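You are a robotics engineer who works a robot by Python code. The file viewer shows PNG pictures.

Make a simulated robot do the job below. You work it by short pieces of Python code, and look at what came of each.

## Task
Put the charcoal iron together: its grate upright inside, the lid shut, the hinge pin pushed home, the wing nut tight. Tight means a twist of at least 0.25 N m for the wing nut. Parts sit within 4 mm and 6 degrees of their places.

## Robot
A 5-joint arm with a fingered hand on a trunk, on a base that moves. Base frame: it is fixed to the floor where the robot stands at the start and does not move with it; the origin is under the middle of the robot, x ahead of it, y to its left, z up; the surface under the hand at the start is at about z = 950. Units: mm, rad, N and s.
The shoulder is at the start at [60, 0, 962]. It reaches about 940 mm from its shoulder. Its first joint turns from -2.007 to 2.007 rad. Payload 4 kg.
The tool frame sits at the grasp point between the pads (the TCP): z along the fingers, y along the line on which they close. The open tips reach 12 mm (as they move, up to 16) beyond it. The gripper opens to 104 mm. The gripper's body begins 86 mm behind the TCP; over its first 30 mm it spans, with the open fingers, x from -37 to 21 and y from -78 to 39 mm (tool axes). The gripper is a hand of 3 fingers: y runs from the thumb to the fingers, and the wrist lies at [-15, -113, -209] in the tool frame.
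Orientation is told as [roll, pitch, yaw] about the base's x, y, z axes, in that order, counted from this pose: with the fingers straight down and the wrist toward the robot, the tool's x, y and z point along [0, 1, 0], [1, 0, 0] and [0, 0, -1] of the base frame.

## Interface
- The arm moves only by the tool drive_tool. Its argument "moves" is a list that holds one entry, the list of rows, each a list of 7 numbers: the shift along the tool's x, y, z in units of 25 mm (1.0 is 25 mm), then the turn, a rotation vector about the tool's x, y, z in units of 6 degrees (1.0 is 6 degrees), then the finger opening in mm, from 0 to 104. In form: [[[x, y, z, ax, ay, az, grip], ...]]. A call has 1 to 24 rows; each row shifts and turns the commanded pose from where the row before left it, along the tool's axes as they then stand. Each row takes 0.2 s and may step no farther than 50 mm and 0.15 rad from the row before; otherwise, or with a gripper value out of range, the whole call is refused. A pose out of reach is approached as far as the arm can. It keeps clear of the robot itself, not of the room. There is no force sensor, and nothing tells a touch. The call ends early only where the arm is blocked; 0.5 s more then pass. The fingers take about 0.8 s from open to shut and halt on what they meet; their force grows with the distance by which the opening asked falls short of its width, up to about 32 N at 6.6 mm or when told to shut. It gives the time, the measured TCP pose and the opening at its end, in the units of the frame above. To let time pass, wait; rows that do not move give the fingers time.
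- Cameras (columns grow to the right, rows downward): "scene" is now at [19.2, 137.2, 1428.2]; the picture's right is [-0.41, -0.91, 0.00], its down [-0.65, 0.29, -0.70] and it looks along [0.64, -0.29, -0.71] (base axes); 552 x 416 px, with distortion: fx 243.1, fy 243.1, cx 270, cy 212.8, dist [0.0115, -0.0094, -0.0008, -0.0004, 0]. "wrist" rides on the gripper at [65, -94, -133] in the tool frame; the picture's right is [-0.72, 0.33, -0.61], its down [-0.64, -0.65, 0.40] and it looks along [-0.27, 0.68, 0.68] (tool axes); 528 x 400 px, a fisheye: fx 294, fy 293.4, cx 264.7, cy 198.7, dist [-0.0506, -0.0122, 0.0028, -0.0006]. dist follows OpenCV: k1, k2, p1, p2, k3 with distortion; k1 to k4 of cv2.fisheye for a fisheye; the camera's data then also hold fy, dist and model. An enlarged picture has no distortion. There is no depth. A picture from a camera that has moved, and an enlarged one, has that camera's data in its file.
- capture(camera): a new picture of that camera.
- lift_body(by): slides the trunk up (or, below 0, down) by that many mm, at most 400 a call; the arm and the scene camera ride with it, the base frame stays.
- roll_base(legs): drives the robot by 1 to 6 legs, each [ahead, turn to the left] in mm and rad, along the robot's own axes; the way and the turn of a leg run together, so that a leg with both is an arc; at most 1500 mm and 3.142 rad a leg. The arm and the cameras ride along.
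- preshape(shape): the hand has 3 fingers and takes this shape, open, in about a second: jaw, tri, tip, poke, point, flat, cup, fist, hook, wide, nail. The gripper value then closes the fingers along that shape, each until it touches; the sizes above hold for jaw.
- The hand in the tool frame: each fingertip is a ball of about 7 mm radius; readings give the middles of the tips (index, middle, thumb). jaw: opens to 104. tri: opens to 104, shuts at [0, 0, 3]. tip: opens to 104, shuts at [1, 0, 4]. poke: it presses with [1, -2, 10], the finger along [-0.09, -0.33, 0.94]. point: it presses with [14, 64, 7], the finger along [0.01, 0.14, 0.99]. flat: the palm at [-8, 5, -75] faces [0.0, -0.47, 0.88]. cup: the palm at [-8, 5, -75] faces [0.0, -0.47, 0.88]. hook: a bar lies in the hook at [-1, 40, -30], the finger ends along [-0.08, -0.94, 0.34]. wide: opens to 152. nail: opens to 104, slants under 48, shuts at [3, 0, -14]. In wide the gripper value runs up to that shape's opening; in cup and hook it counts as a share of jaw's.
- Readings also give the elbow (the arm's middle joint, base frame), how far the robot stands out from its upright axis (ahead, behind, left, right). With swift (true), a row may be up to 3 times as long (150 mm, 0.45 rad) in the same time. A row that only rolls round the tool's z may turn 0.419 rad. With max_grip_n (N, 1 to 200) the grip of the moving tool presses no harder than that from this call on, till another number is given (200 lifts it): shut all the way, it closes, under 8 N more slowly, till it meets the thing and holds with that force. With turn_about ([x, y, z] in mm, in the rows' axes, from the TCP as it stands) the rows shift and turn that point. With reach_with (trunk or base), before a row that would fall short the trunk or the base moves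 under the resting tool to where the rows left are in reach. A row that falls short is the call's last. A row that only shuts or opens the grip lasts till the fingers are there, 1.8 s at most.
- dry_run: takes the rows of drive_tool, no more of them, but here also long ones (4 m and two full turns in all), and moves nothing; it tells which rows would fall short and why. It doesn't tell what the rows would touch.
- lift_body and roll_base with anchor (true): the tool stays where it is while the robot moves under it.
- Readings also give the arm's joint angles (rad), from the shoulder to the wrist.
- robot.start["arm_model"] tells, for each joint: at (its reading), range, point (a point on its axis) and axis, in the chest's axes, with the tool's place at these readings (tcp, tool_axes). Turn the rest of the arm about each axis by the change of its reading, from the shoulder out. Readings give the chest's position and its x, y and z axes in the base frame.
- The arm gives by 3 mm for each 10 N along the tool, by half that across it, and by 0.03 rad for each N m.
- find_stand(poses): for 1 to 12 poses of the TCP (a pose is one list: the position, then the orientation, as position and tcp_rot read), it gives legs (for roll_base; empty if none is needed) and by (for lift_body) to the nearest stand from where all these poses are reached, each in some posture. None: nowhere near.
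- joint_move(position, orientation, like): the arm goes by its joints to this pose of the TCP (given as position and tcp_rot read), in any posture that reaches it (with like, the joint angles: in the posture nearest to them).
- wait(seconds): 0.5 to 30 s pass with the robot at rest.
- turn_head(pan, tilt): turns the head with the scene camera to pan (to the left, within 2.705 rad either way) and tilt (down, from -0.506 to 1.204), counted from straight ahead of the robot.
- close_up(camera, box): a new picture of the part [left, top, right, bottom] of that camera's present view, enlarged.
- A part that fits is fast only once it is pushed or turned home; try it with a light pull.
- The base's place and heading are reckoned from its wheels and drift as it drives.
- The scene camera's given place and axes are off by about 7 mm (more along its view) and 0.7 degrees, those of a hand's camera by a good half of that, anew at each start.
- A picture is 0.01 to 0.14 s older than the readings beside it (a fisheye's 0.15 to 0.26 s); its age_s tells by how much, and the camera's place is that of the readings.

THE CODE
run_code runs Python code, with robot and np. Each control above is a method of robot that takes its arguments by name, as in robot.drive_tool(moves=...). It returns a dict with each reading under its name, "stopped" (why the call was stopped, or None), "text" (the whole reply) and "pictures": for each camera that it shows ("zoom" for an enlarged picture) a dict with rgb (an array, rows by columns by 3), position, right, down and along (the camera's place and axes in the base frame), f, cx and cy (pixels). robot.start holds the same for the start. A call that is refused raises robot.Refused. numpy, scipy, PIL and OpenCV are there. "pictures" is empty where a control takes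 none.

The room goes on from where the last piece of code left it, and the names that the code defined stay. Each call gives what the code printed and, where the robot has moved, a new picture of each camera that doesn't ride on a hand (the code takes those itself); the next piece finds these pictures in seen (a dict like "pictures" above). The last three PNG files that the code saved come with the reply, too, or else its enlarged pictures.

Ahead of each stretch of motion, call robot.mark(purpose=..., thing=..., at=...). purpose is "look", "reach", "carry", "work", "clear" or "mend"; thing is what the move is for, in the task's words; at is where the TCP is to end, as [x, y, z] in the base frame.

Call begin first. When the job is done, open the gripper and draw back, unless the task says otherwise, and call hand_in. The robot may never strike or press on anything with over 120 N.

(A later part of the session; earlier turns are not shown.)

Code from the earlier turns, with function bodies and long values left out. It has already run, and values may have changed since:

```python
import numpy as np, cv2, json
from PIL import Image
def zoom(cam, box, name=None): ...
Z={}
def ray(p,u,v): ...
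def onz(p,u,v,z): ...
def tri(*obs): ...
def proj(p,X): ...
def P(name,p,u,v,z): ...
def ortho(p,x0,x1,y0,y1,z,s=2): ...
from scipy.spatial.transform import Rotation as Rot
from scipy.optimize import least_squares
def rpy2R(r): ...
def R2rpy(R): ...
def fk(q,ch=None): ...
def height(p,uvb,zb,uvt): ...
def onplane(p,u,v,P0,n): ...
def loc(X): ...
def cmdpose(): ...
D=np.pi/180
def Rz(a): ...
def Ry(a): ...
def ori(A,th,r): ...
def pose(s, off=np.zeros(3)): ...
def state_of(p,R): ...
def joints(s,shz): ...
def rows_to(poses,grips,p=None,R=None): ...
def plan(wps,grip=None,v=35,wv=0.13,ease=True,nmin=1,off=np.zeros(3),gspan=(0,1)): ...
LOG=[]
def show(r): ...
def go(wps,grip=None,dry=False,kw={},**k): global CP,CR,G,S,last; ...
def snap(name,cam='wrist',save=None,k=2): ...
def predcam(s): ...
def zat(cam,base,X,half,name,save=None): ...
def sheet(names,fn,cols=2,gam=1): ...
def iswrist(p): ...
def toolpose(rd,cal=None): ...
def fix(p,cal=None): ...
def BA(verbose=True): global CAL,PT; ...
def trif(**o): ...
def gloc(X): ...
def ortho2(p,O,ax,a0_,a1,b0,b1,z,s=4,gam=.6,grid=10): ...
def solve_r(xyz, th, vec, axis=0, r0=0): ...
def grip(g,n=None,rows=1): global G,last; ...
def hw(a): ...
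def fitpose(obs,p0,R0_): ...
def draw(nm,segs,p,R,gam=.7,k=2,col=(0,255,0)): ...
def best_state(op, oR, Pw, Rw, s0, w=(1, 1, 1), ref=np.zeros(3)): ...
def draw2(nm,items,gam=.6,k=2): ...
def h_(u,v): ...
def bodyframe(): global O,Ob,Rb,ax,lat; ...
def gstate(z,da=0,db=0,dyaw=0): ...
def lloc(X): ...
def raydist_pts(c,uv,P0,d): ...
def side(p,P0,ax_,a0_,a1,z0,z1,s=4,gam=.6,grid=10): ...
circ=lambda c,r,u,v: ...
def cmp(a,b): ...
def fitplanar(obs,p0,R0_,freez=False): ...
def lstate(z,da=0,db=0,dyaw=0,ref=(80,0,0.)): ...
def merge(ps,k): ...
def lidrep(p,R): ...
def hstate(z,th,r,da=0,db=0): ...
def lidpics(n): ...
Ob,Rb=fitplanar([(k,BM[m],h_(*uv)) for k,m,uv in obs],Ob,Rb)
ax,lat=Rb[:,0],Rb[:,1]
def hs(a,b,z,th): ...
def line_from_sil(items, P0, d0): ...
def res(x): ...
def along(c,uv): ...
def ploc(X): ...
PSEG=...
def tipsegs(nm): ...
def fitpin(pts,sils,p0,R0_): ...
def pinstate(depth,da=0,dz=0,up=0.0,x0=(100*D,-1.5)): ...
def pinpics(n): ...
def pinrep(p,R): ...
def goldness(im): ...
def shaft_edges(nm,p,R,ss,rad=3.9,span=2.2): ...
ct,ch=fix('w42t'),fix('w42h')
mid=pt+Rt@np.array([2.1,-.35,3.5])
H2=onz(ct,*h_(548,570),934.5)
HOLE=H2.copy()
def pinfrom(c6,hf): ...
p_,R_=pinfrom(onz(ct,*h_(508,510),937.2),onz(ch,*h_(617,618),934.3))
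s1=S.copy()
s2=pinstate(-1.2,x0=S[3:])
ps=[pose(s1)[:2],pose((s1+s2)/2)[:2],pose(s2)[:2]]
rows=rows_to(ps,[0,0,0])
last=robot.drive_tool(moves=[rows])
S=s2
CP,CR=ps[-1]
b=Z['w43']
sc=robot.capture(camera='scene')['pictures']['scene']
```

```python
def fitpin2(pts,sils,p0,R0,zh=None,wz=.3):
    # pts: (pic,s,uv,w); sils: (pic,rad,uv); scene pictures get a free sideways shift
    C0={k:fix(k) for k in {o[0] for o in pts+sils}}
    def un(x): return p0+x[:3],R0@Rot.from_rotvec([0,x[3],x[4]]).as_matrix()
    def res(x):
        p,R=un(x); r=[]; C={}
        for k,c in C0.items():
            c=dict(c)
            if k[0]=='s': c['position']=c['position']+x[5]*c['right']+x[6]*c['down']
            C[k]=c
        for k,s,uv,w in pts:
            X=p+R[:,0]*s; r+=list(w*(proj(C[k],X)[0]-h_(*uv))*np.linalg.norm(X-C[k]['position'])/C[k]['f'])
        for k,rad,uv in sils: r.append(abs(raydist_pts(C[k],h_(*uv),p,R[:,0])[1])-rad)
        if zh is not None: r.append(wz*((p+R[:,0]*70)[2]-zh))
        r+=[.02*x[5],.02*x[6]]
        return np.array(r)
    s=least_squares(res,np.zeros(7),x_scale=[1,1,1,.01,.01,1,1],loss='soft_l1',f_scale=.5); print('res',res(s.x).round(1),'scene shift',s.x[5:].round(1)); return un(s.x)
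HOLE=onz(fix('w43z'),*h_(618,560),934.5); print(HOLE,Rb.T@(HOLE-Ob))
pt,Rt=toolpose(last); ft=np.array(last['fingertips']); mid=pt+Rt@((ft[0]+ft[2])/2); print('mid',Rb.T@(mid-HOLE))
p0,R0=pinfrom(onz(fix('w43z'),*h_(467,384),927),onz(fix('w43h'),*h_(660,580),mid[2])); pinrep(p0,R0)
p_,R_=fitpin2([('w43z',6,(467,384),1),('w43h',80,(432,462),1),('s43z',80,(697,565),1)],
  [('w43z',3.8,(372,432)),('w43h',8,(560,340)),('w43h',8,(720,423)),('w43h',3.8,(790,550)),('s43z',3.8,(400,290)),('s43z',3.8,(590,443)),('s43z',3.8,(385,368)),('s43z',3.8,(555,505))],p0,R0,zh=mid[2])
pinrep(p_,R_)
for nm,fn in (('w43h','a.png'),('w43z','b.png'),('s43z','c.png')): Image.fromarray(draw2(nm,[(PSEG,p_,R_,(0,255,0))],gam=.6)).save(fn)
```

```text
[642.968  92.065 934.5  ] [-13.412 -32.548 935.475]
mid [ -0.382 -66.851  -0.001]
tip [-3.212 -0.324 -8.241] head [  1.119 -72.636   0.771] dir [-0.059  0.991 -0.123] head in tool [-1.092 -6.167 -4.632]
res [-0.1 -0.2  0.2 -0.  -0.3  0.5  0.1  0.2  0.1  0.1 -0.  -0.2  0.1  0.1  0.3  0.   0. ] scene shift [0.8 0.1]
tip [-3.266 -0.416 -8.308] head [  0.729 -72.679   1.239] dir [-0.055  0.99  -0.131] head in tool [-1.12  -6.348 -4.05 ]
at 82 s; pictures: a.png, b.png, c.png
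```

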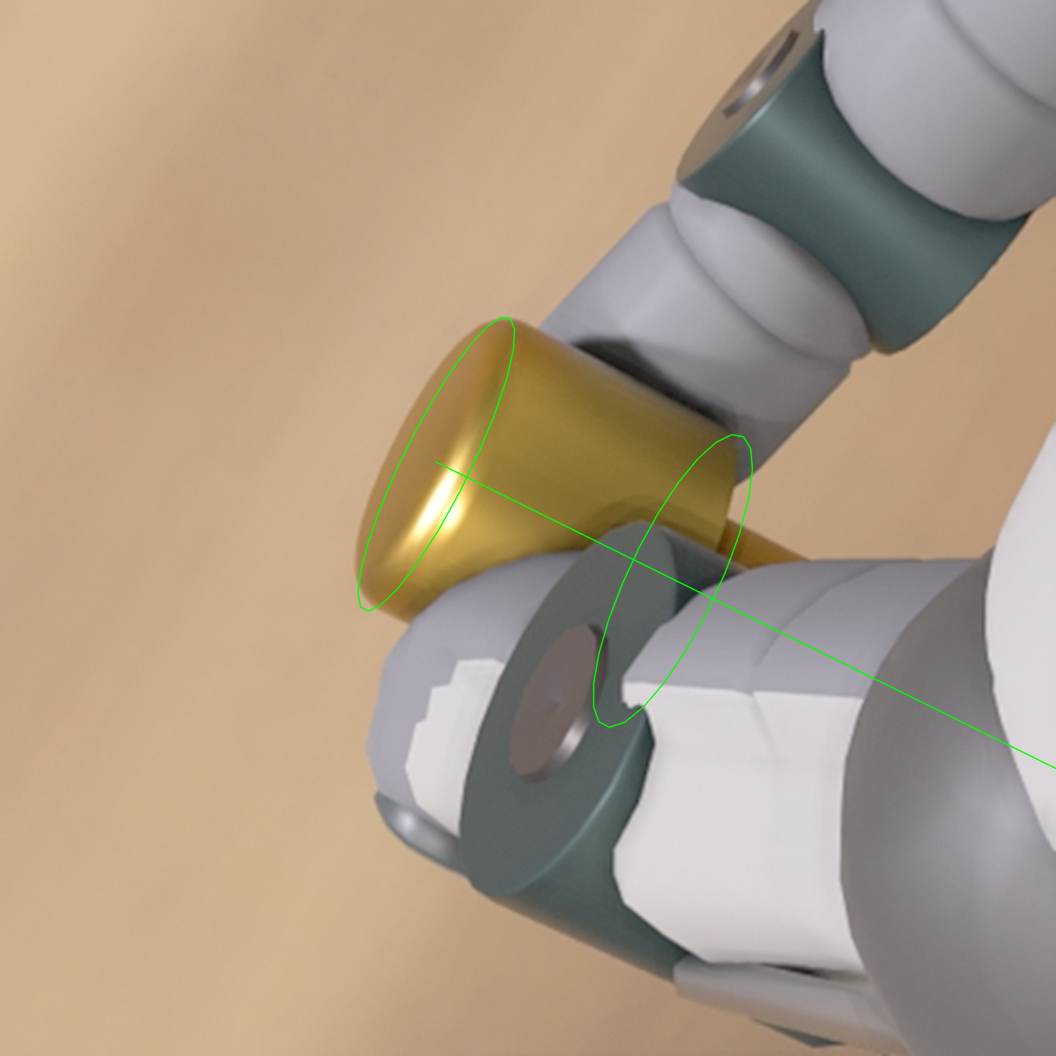

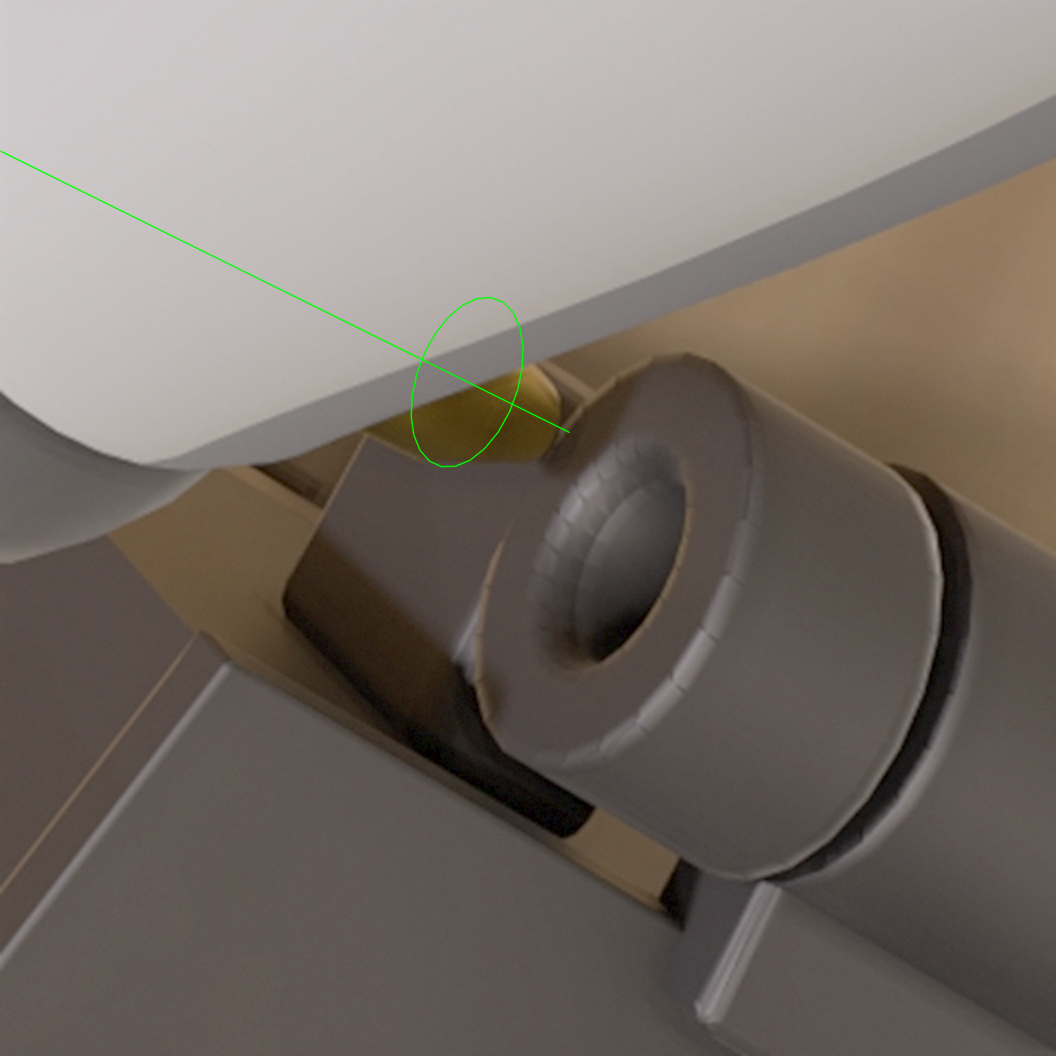

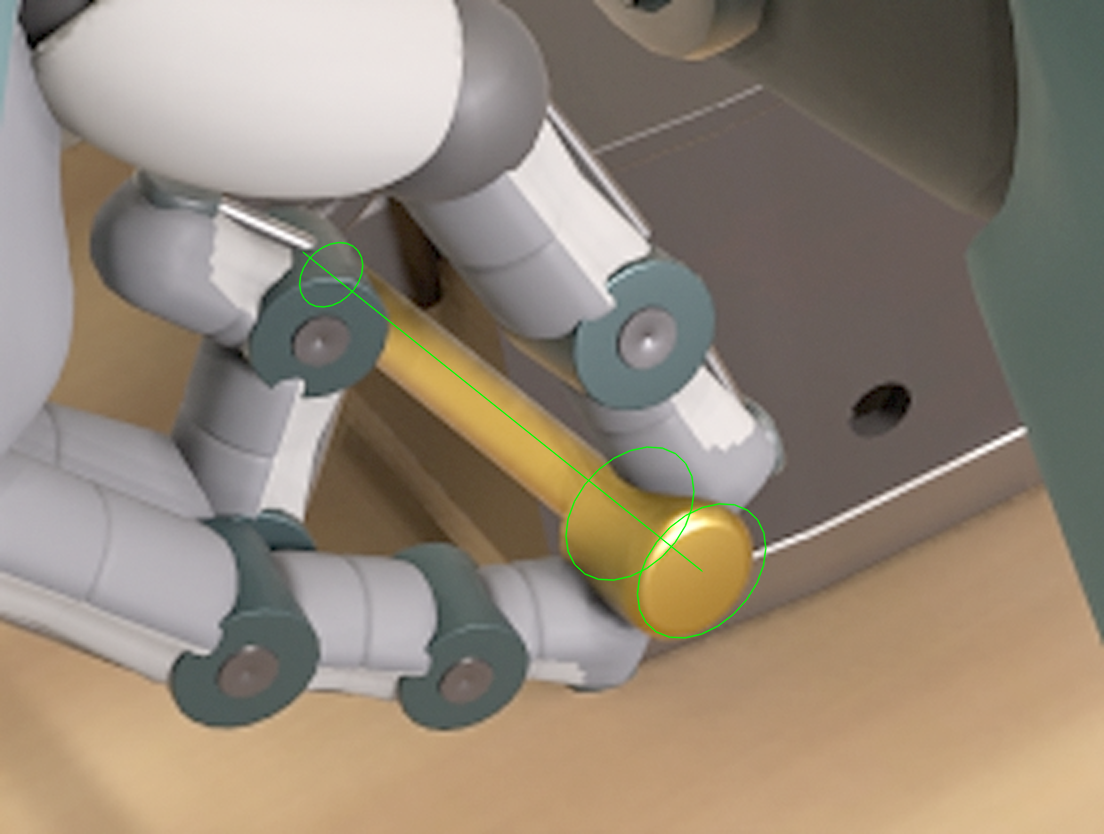

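```python
R0=np.array([[0,1,0],[1,0,0],[0,0,-1.]])
print(Rot.from_matrix(rpy2R(last['tcp_rot'])@CR.T).as_rotvec(), Rot.from_matrix(pose(S)[1]@CR.T).as_rotvec())
pinrep(p_,R_); print('tool axes in body',(Rb.T@toolpose(last)[1]).round(2))
for nm,fn in (('w43h','a.png'),('s43z','b.png')): Image.fromarray(draw2(nm,[(PSEG,p_,R_,(0,255,0)),tipsegs(nm)],gam=.6)).save(fn)
for r in LOG[-12:]: print(r['time'],r['width'],r['shape'],r['fingertips'],r['tcp_rot'])
Image.fromarray(draw2('w38h',[],gam=.6)).save('c.png')
```

```text
[ 0.     0.001 -0.   ] [0. 0. 0.]
tip [-3.266 -0.416 -8.308] head [  0.729 -72.679   1.239] dir [-0.055  0.99  -0.131] head in tool [ 6.172 -1.605  4.157]
tool axes in body [[-0.15 -0.8   0.58]
 [-0.96 -0.01 -0.27]
 [ 0.22 -0.6  -0.77]]
62.4 59.2 jaw [[6.0, 37.0, 3.5], [-10.6, 37.1, 3.9], [0.0, -37.6, 3.6]] [-0.026, 0.549, -2.892]
63.3 95.7 tip [[0.2, 53.6, 3.7], [-9.2, -4.7, -45.1], [0.6, -59.6, 1.2]] [-0.026, 0.547, -2.892]
67.1 30.5 tip [[-0.4, 22.7, 4.0], [-9.2, -3.5, -47.5], [0.1, -23.4, 2.9]] [0.324, 0.436, -1.341]
68.3 23.5 tip [[1.1, 18.5, 4.2], [-9.2, -3.5, -47.5], [-0.3, -21.2, 2.9]] [0.328, 0.433, -1.32]
69.6 12.1 tip [[1.4, 12.0, 4.0], [-8.8, -2.6, -51.1], [-0.1, -14.9, 2.3]] [0.326, 0.437, -1.322]
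71.0 10.8 tip [[1.4, 12.0, 4.0], [-8.1, -1.7, -59.2], [-0.1, -14.9, 2.3]] [0.327, 0.435, -1.321]
76.3 10.5 tip [[0.6, 11.3, 4.2], [-8.1, -1.7, -59.2], [-0.1, -14.9, 2.3]] [0.244, 0.71, 1.424]
77.4 10.5 tip [[0.6, 11.3, 4.2], [-8.1, -1.7, -59.2], [-0.1, -14.9, 2.3]] [0.32, 0.651, 1.857]
78.8 10.5 tip [[1.7, 11.4, 4.3], [-8.1, -1.7, -59.2], [2.0, -14.0, 2.9]] [0.193, 0.651, 1.806]
80.0 10.4 tip [[1.7, 11.4, 4.3], [-8.1, -1.7, -59.2], [0.9, -13.5, 3.1]] [0.277, 0.633, 1.917]
81.4 10.0 tip [[1.5, 11.2, 4.3], [-8.1, -1.7, -59.2], [2.8, -11.9, 2.7]] [0.224, 0.643, 1.867]
82.4 9.0 tip [[0.3, 9.9, 3.9], [-8.1, -1.7, -59.2], [0.6, -10.0, 1.9]] [0.282, 0.642, 1.878]
at 82 s; pictures: a.png, b.png, c.png
```

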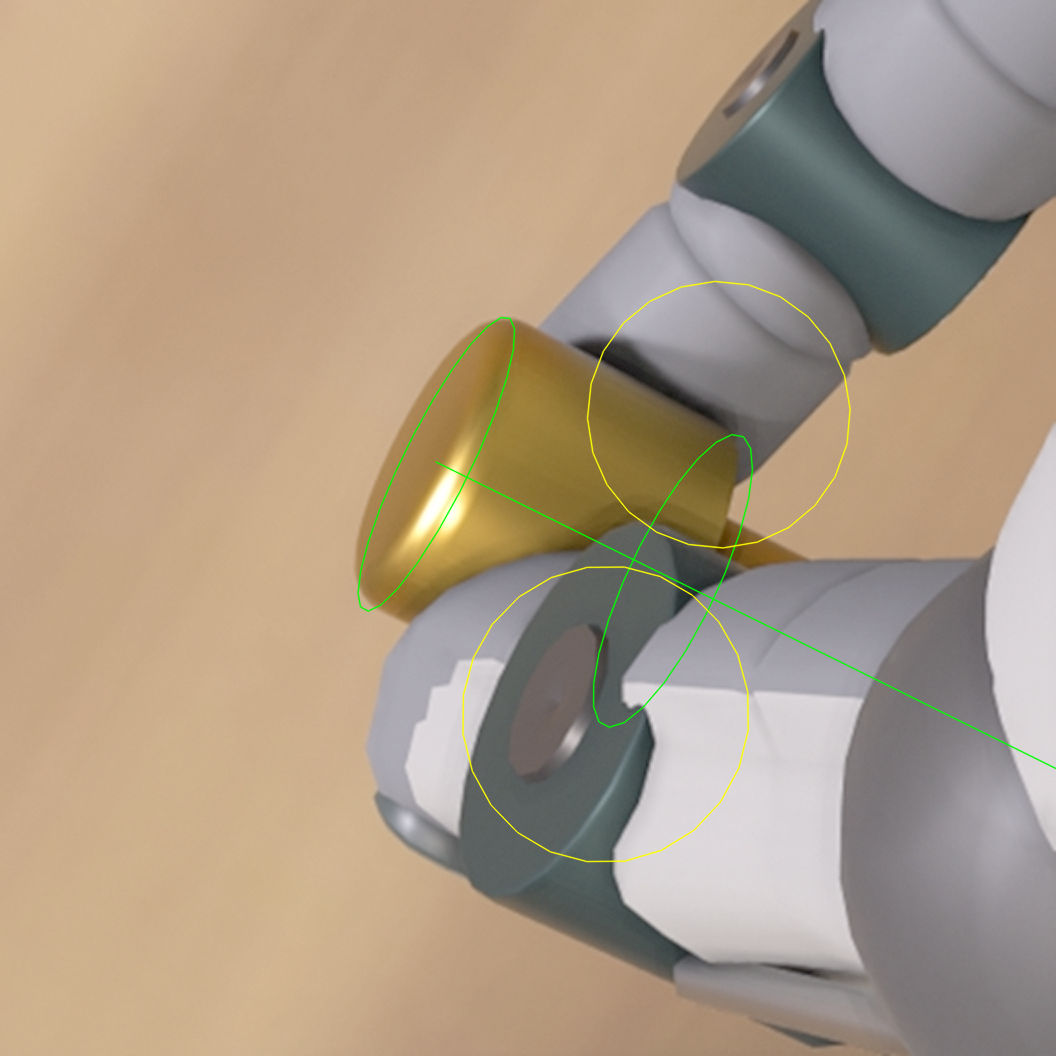

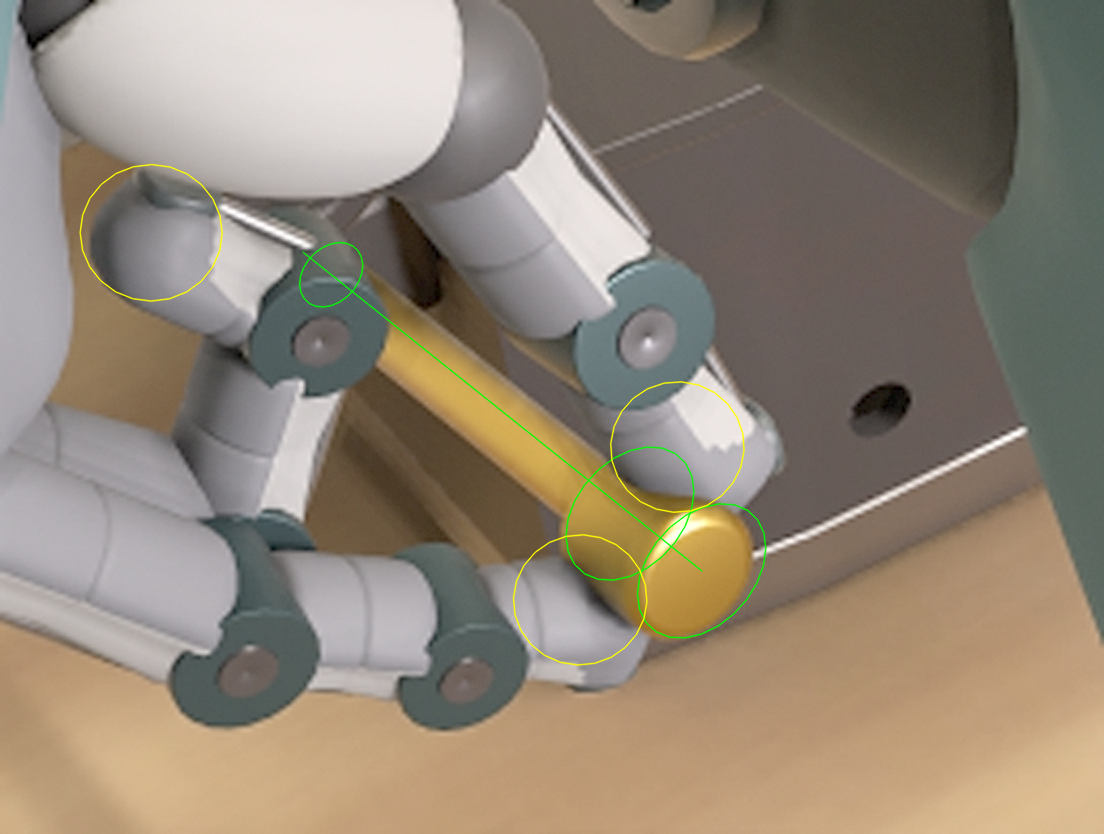

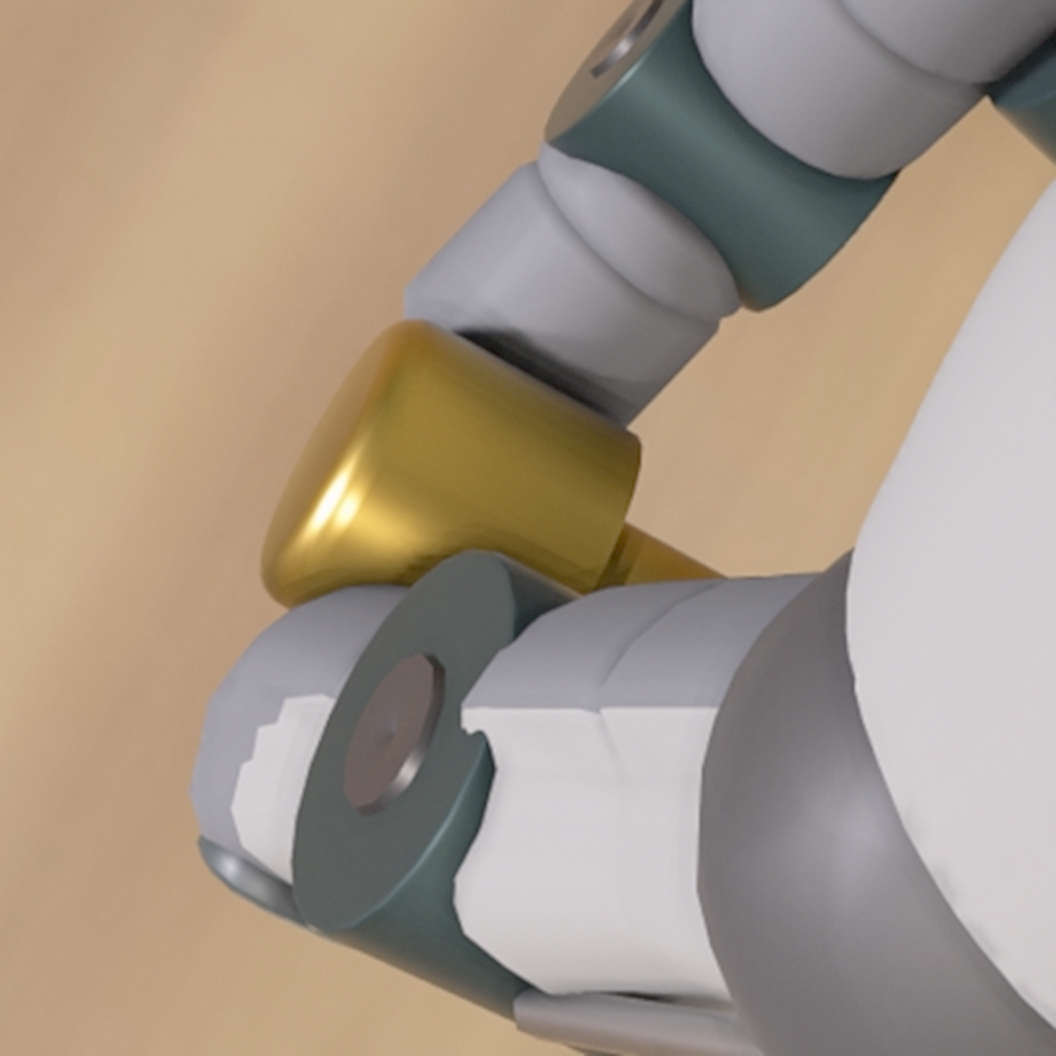

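```python
pp_,pR_=CR.T@(p_-CP),CR.T@R_
s1=S.copy(); s1[:3]=CP-2.5*lat
s2=pinstate(-3,dz=3.5,x0=S[3:]); print(S,s1,s2,joints(s2,1063))
robot.mark(purpose='mend',thing='hinge pin',at=[float(v) for v in s2[:3]])
ps=[pose(s1*.85+s2*.15)[:2],pose(s1*.35+s2*.65)[:2],pose(s2)[:2]]
for p,R in ps: print(Rb.T@(p+R@pp_-HOLE))
rows=rows_to(ps,[0,0,0]); print(np.round(rows,2))
last=robot.drive_tool(moves=[rows]); LOG.append(last); S=s2; CP,CR=ps[-1]; show(last)
def pinpics2(n):
    b=snap('w%d'%n); sc=robot.capture(camera='scene')['pictures']['scene']; p,R=CP+CR@pp_,CR@pR_
    zat('wrist',b,p+R@[73,0,0],40,'w%dh'%n); zat('wrist',b,HOLE-3*lat,26,'w%dt'%n); zat('scene',sc,p+R@[35,0,0],18,'s%d'%n)
    for nm,fn,g in (('w%dh'%n,'a.png',.6),('w%dt'%n,'b.png',.45),('s%d'%n,'c.png',.6)): Image.fromarray(draw2(nm,[],gam=g)).save(fn)
pinpics2(44)
```

```text
[580.97   74.702 937.444   1.795  -1.501] [578.575  73.985 937.444   1.795  -1.501] [577.498  74.009 940.755   1.662  -1.448] (array([-0.21,  0.64,  1.43,  1.16, -1.45]), 573)
[-2.749 -2.845 -6.553]
[-1.125 -2.822 -0.658]
[ 0.  -3.   3.5]
[[ 0.11 -0.01  0.01 -0.02 -0.1   0.18  0.  ]
 [ 0.03 -0.03 -0.05 -0.06 -0.35  0.59  0.  ]
 [ 0.02 -0.03 -0.04 -0.05 -0.24  0.41  0.  ]]
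stopped None t 83.5 pos [576.8, 74.3, 940.3] rot [0.121, 0.655, 1.724] w 9.0 chest [-0.2, -0.8, 1063.4] q [-0.206, 0.644, 0.0, 1.431, 0.0, 1.161, -1.445]
  err [-0.7  0.3 -0.5] [-0.002  0.005 -0.003] tips [[0.3, 9.9, 3.9], [-8.1, -1.7, -59.2], [0.6, -10.0, 1.9]]
at 83 s; pictures: scene, a.png, b.png, c.png
```

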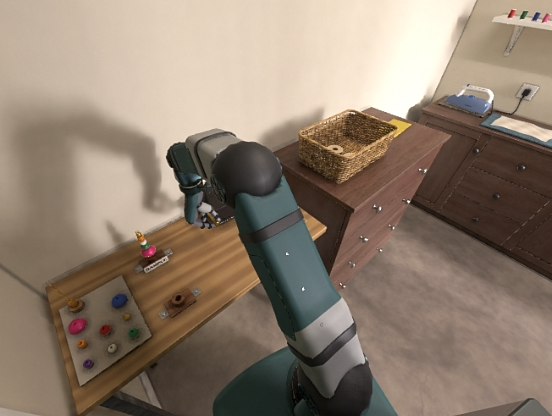

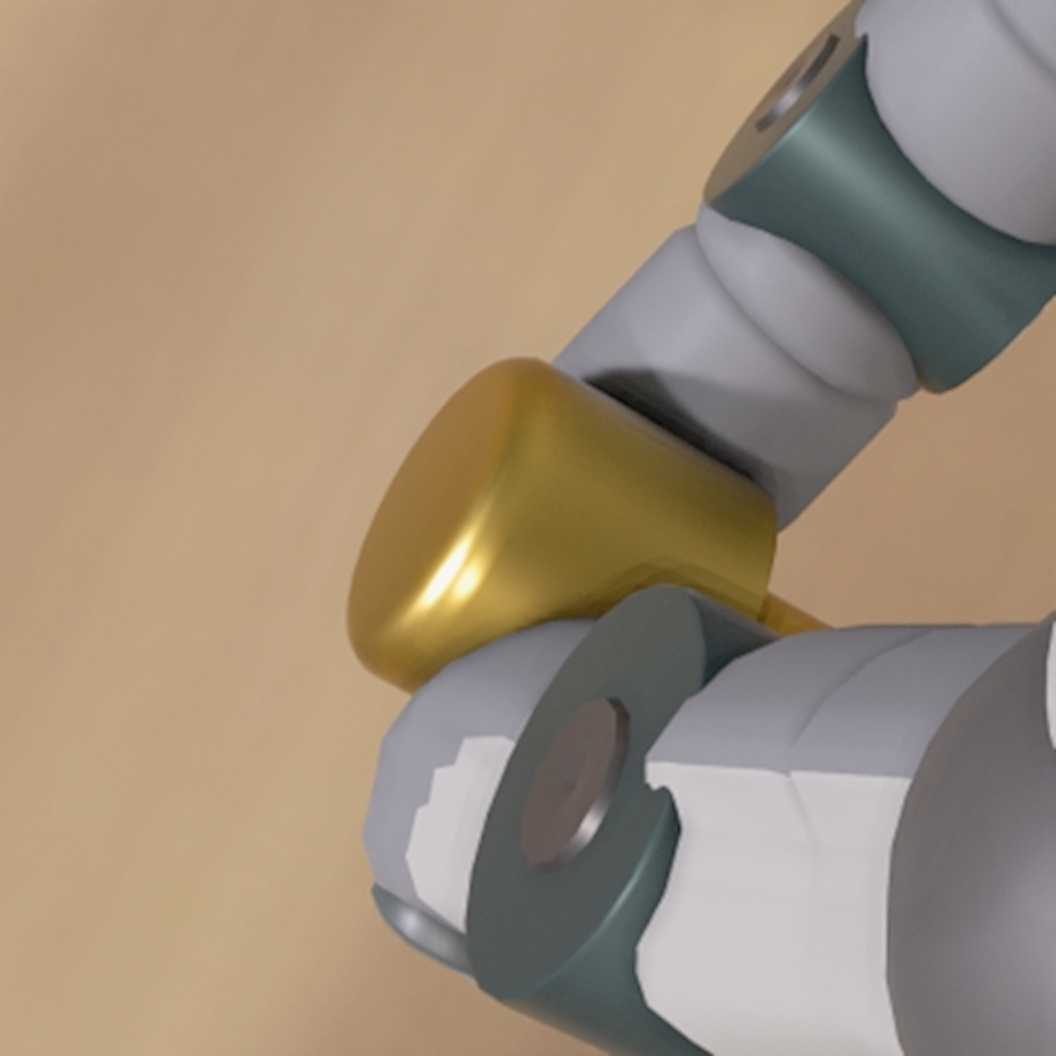

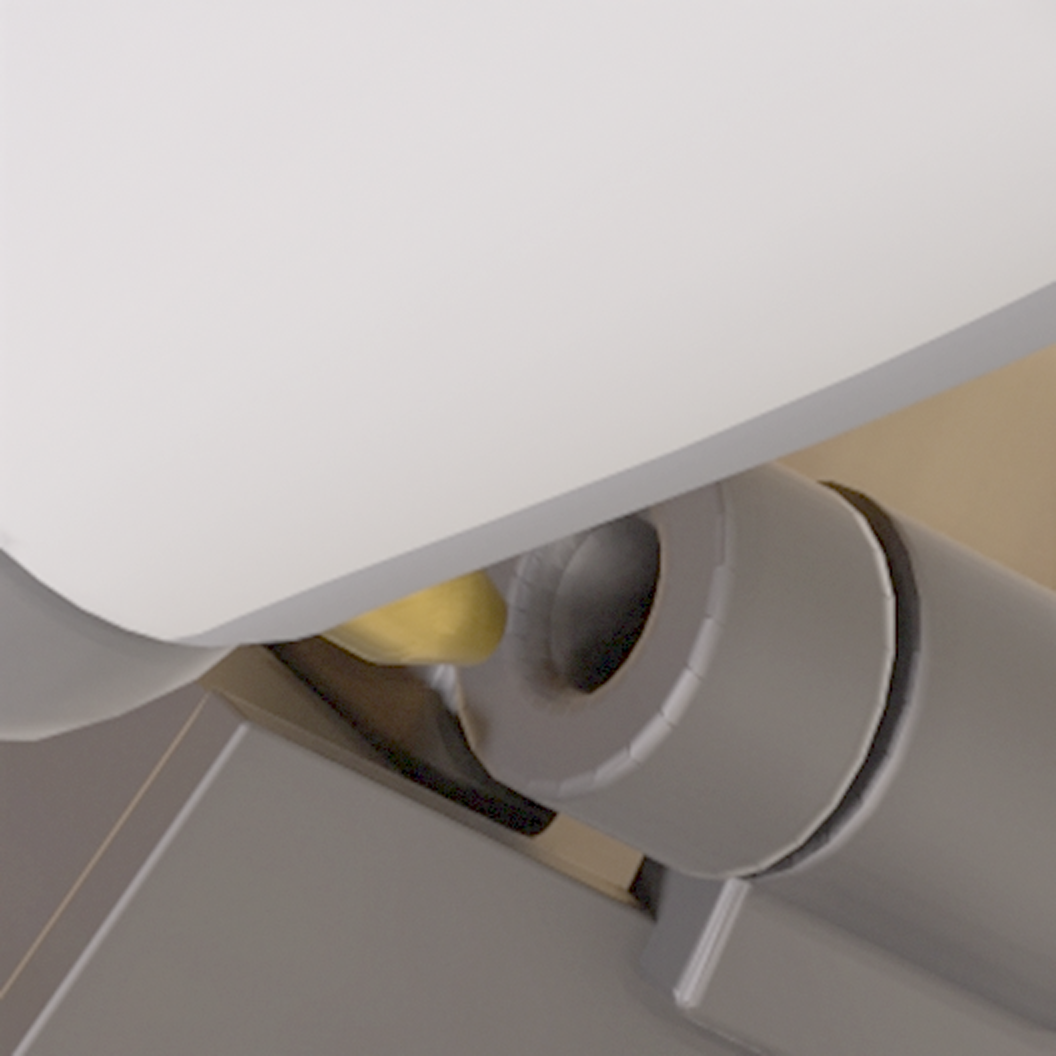

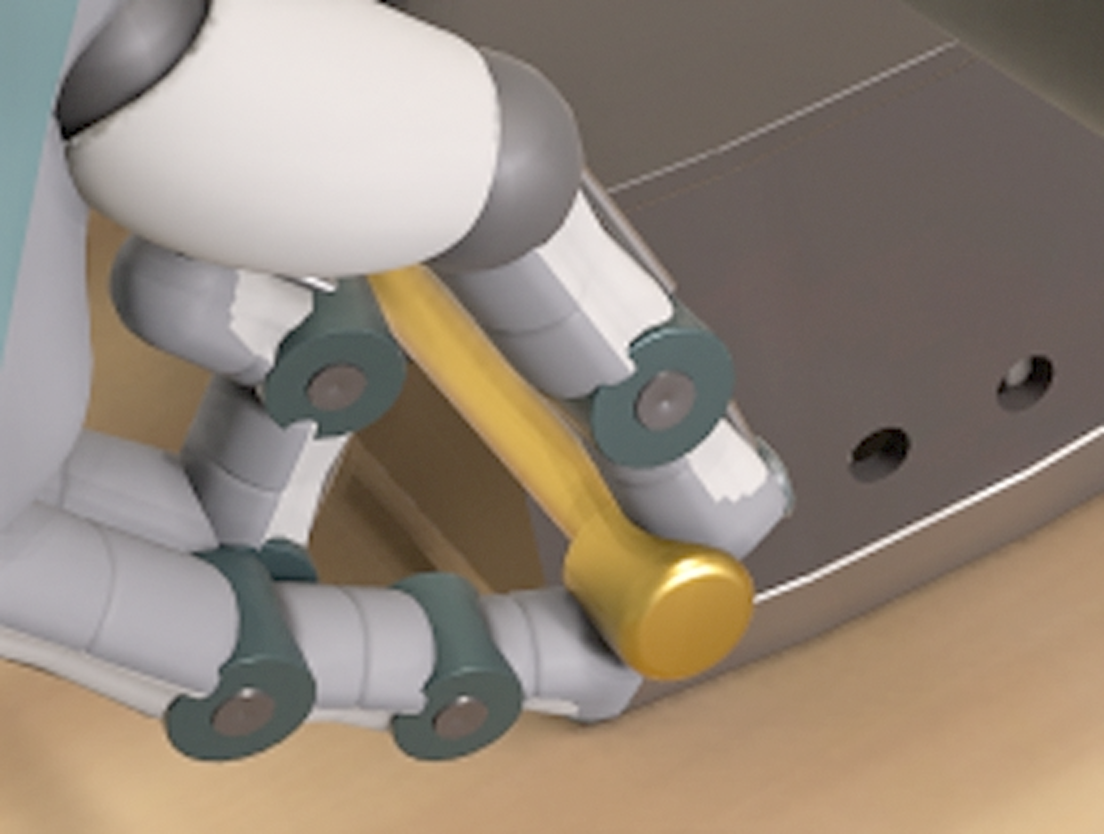

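```python
HOLE=onz(fix('w44t'),*h_(607,596),934.5); print(HOLE,Rb.T@(HOLE-Ob))
pt,Rt=toolpose(last); ft=np.array(last['fingertips']); mid=pt+Rt@((ft[0]+ft[2])/2); print('mid',Rb.T@(mid-HOLE))
pe,Re=CP+CR@pp_,CR@pR_
for dzh in (0,4):
  p_,R_=fitpin2([('w44t',6,(421,584),1),('w44h',80,(435,515),1),('s44',80,(697,628),1)],
  [('w44t',3.8,(330,637)),('w44h',8,(580,380)),('w44h',8,(760,482)),('w44h',3.8,(800,610)),('s44',3.8,(430,275)),('s44',3.8,(590,455)),('s44',3.8,(410,352)),('s44',3.8,(570,528))],pe,Re,zh=mid[2]+4-dzh)
  pinrep(p_,R_)
print('rot in pinch',Rot.align_vectors([CR.T@R_[:,0]],[pR_[:,0]])[0].as_rotvec()/D)
for nm,fn in (('w44h','a.png'),('w44t','b.png'),('s44','c.png')): Image.fromarray(draw2(nm,[(PSEG,p_,R_,(0,255,0)),([circ(HOLE,4.25,ax,[0,0,1]),circ(HOLE,9.3,ax,[0,0,1])],np.zeros(3),np.eye(3),(0,255,255))],gam=.6)).save(fn)
```

```text
[646.224  92.849 934.5  ] [-13.231 -29.203 935.475]
mid [ -0.495 -72.859   3.591]
res [-0.1  0.2  0.1 -0.2  0.2 -0.2  0.1  0.1  0.   0.1 -0.1 -0.3 -0.3 -0.6 -0.  -0.  -0.1] scene shift [-0.9 -3.6]
tip [ 3.454 -4.958  2.194] head [ -0.181 -77.658   7.712] dir [ 0.05   0.996 -0.076] head in tool [ 5.45  -3.329  0.809]
res [-0.1  0.   0.2 -0.2  0.  -0.   0.3  0.2  0.2  0.1 -0.3 -0.3 -0.1 -0.6  0.1 -0.  -0. ] scene shift [-0.4 -1.9]
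tip [ 3.556 -3.931  0.667] head [  0.202 -76.771   4.134] dir [ 0.046  0.998 -0.047] head in tool [ 4.165 -1.354  3.67 ]
rot in pinch [0.322 3.743 0.491]
at 83 s; pictures: a.png, b.png, c.png
```

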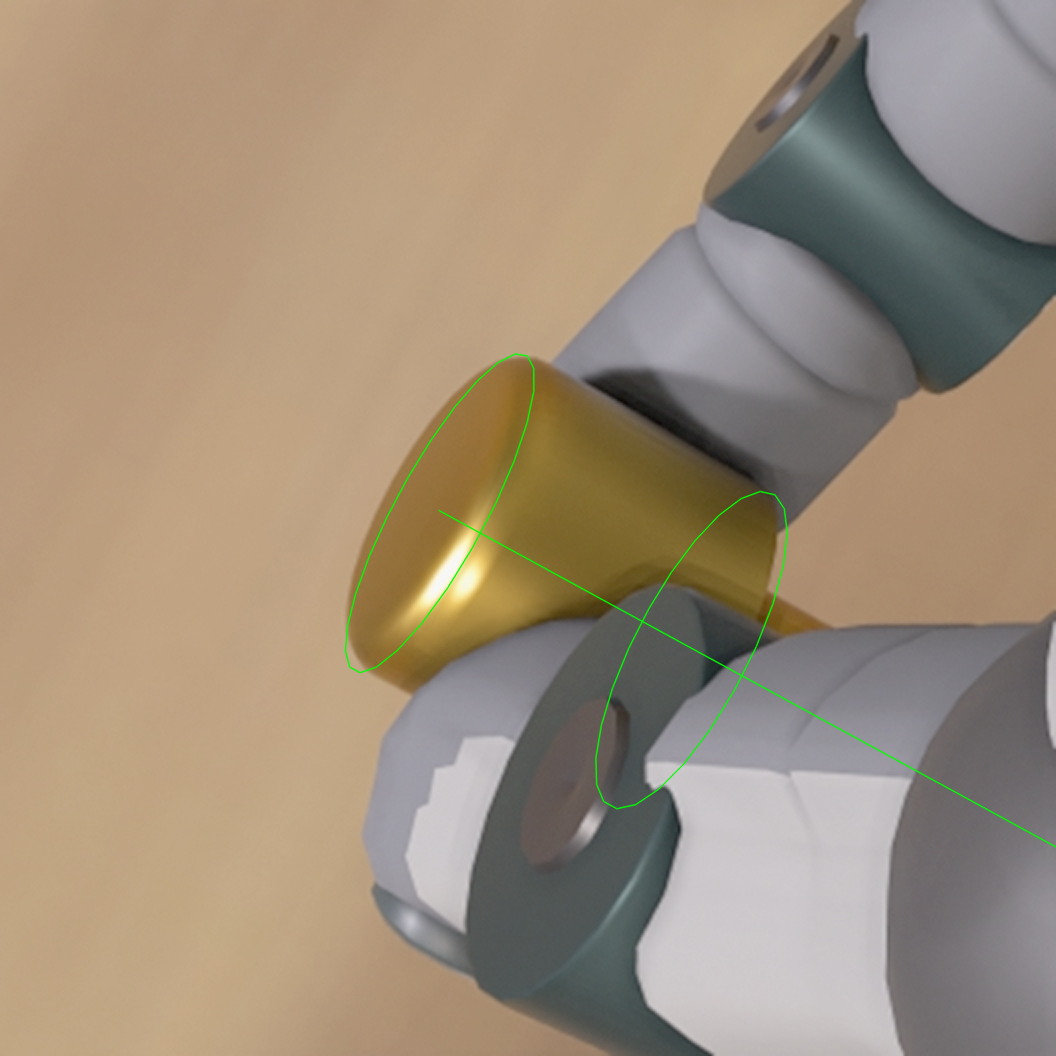

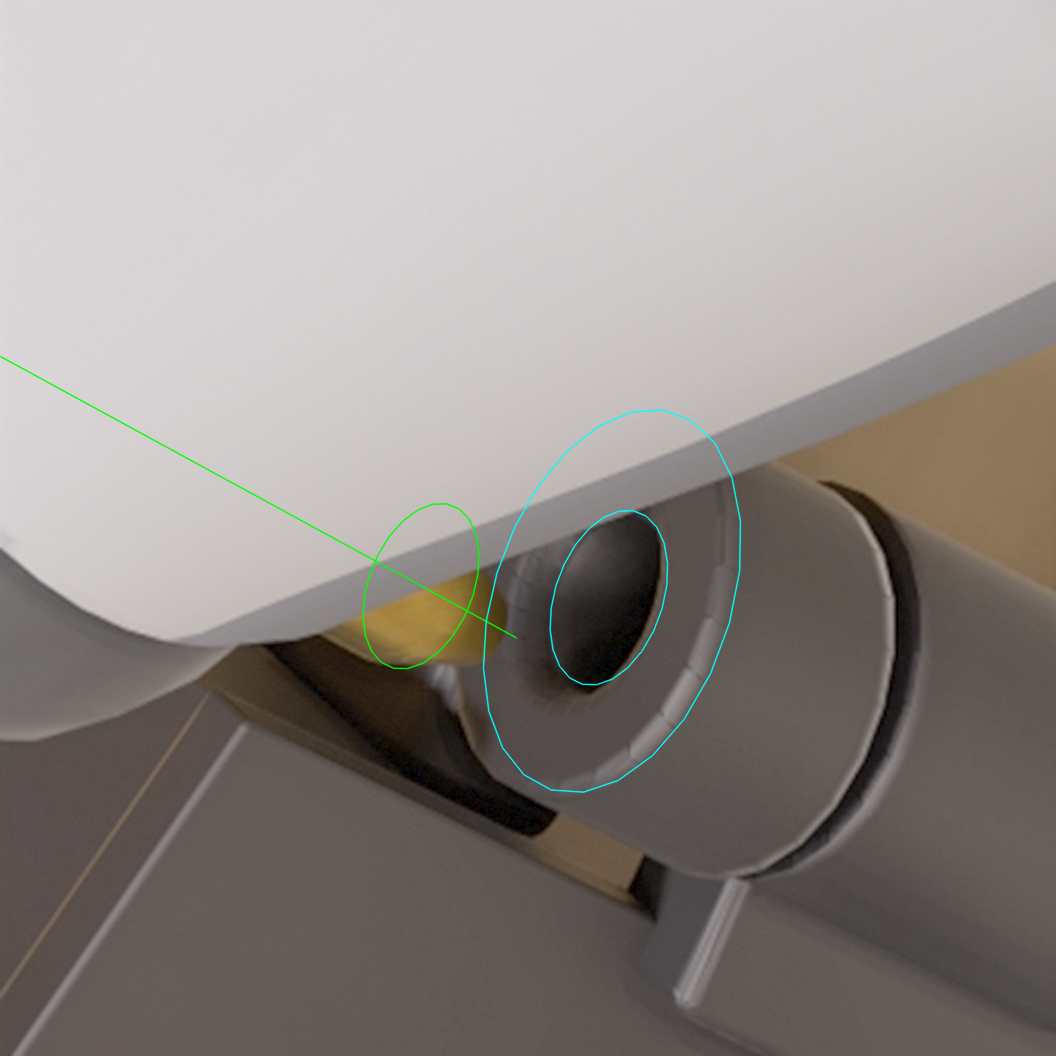

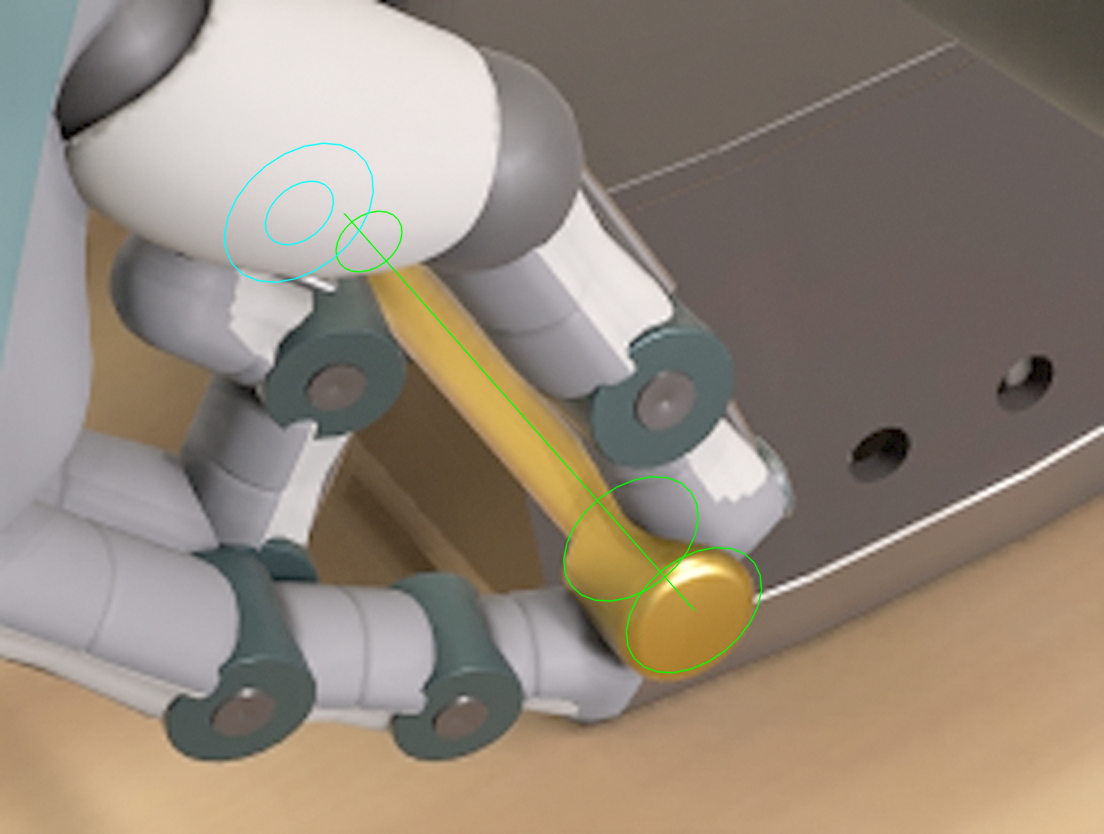

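```python
pp_,pR_=CR.T@(p_-CP),CR.T@R_
last=robot.wait(seconds=.5); LOG.append(last); show(last)
pinpics2(45)
```

```text
stopped None t 84.0 pos [576.6, 74.2, 940.4] rot [0.121, 0.654, 1.725] w 8.0 chest [-0.3, -0.9, 1063.5] q [-0.206, 0.644, 0.0, 1.431, 0.0, 1.162, -1.447]
  err [-0.9  0.2 -0.4] [-0.001  0.005 -0.002] tips [[0.3, 9.9, 3.9], [-8.1, -1.7, -59.2], [-0.5, -11.0, 2.6]]
at 84 s; pictures: scene, a.png, b.png, c.png
```

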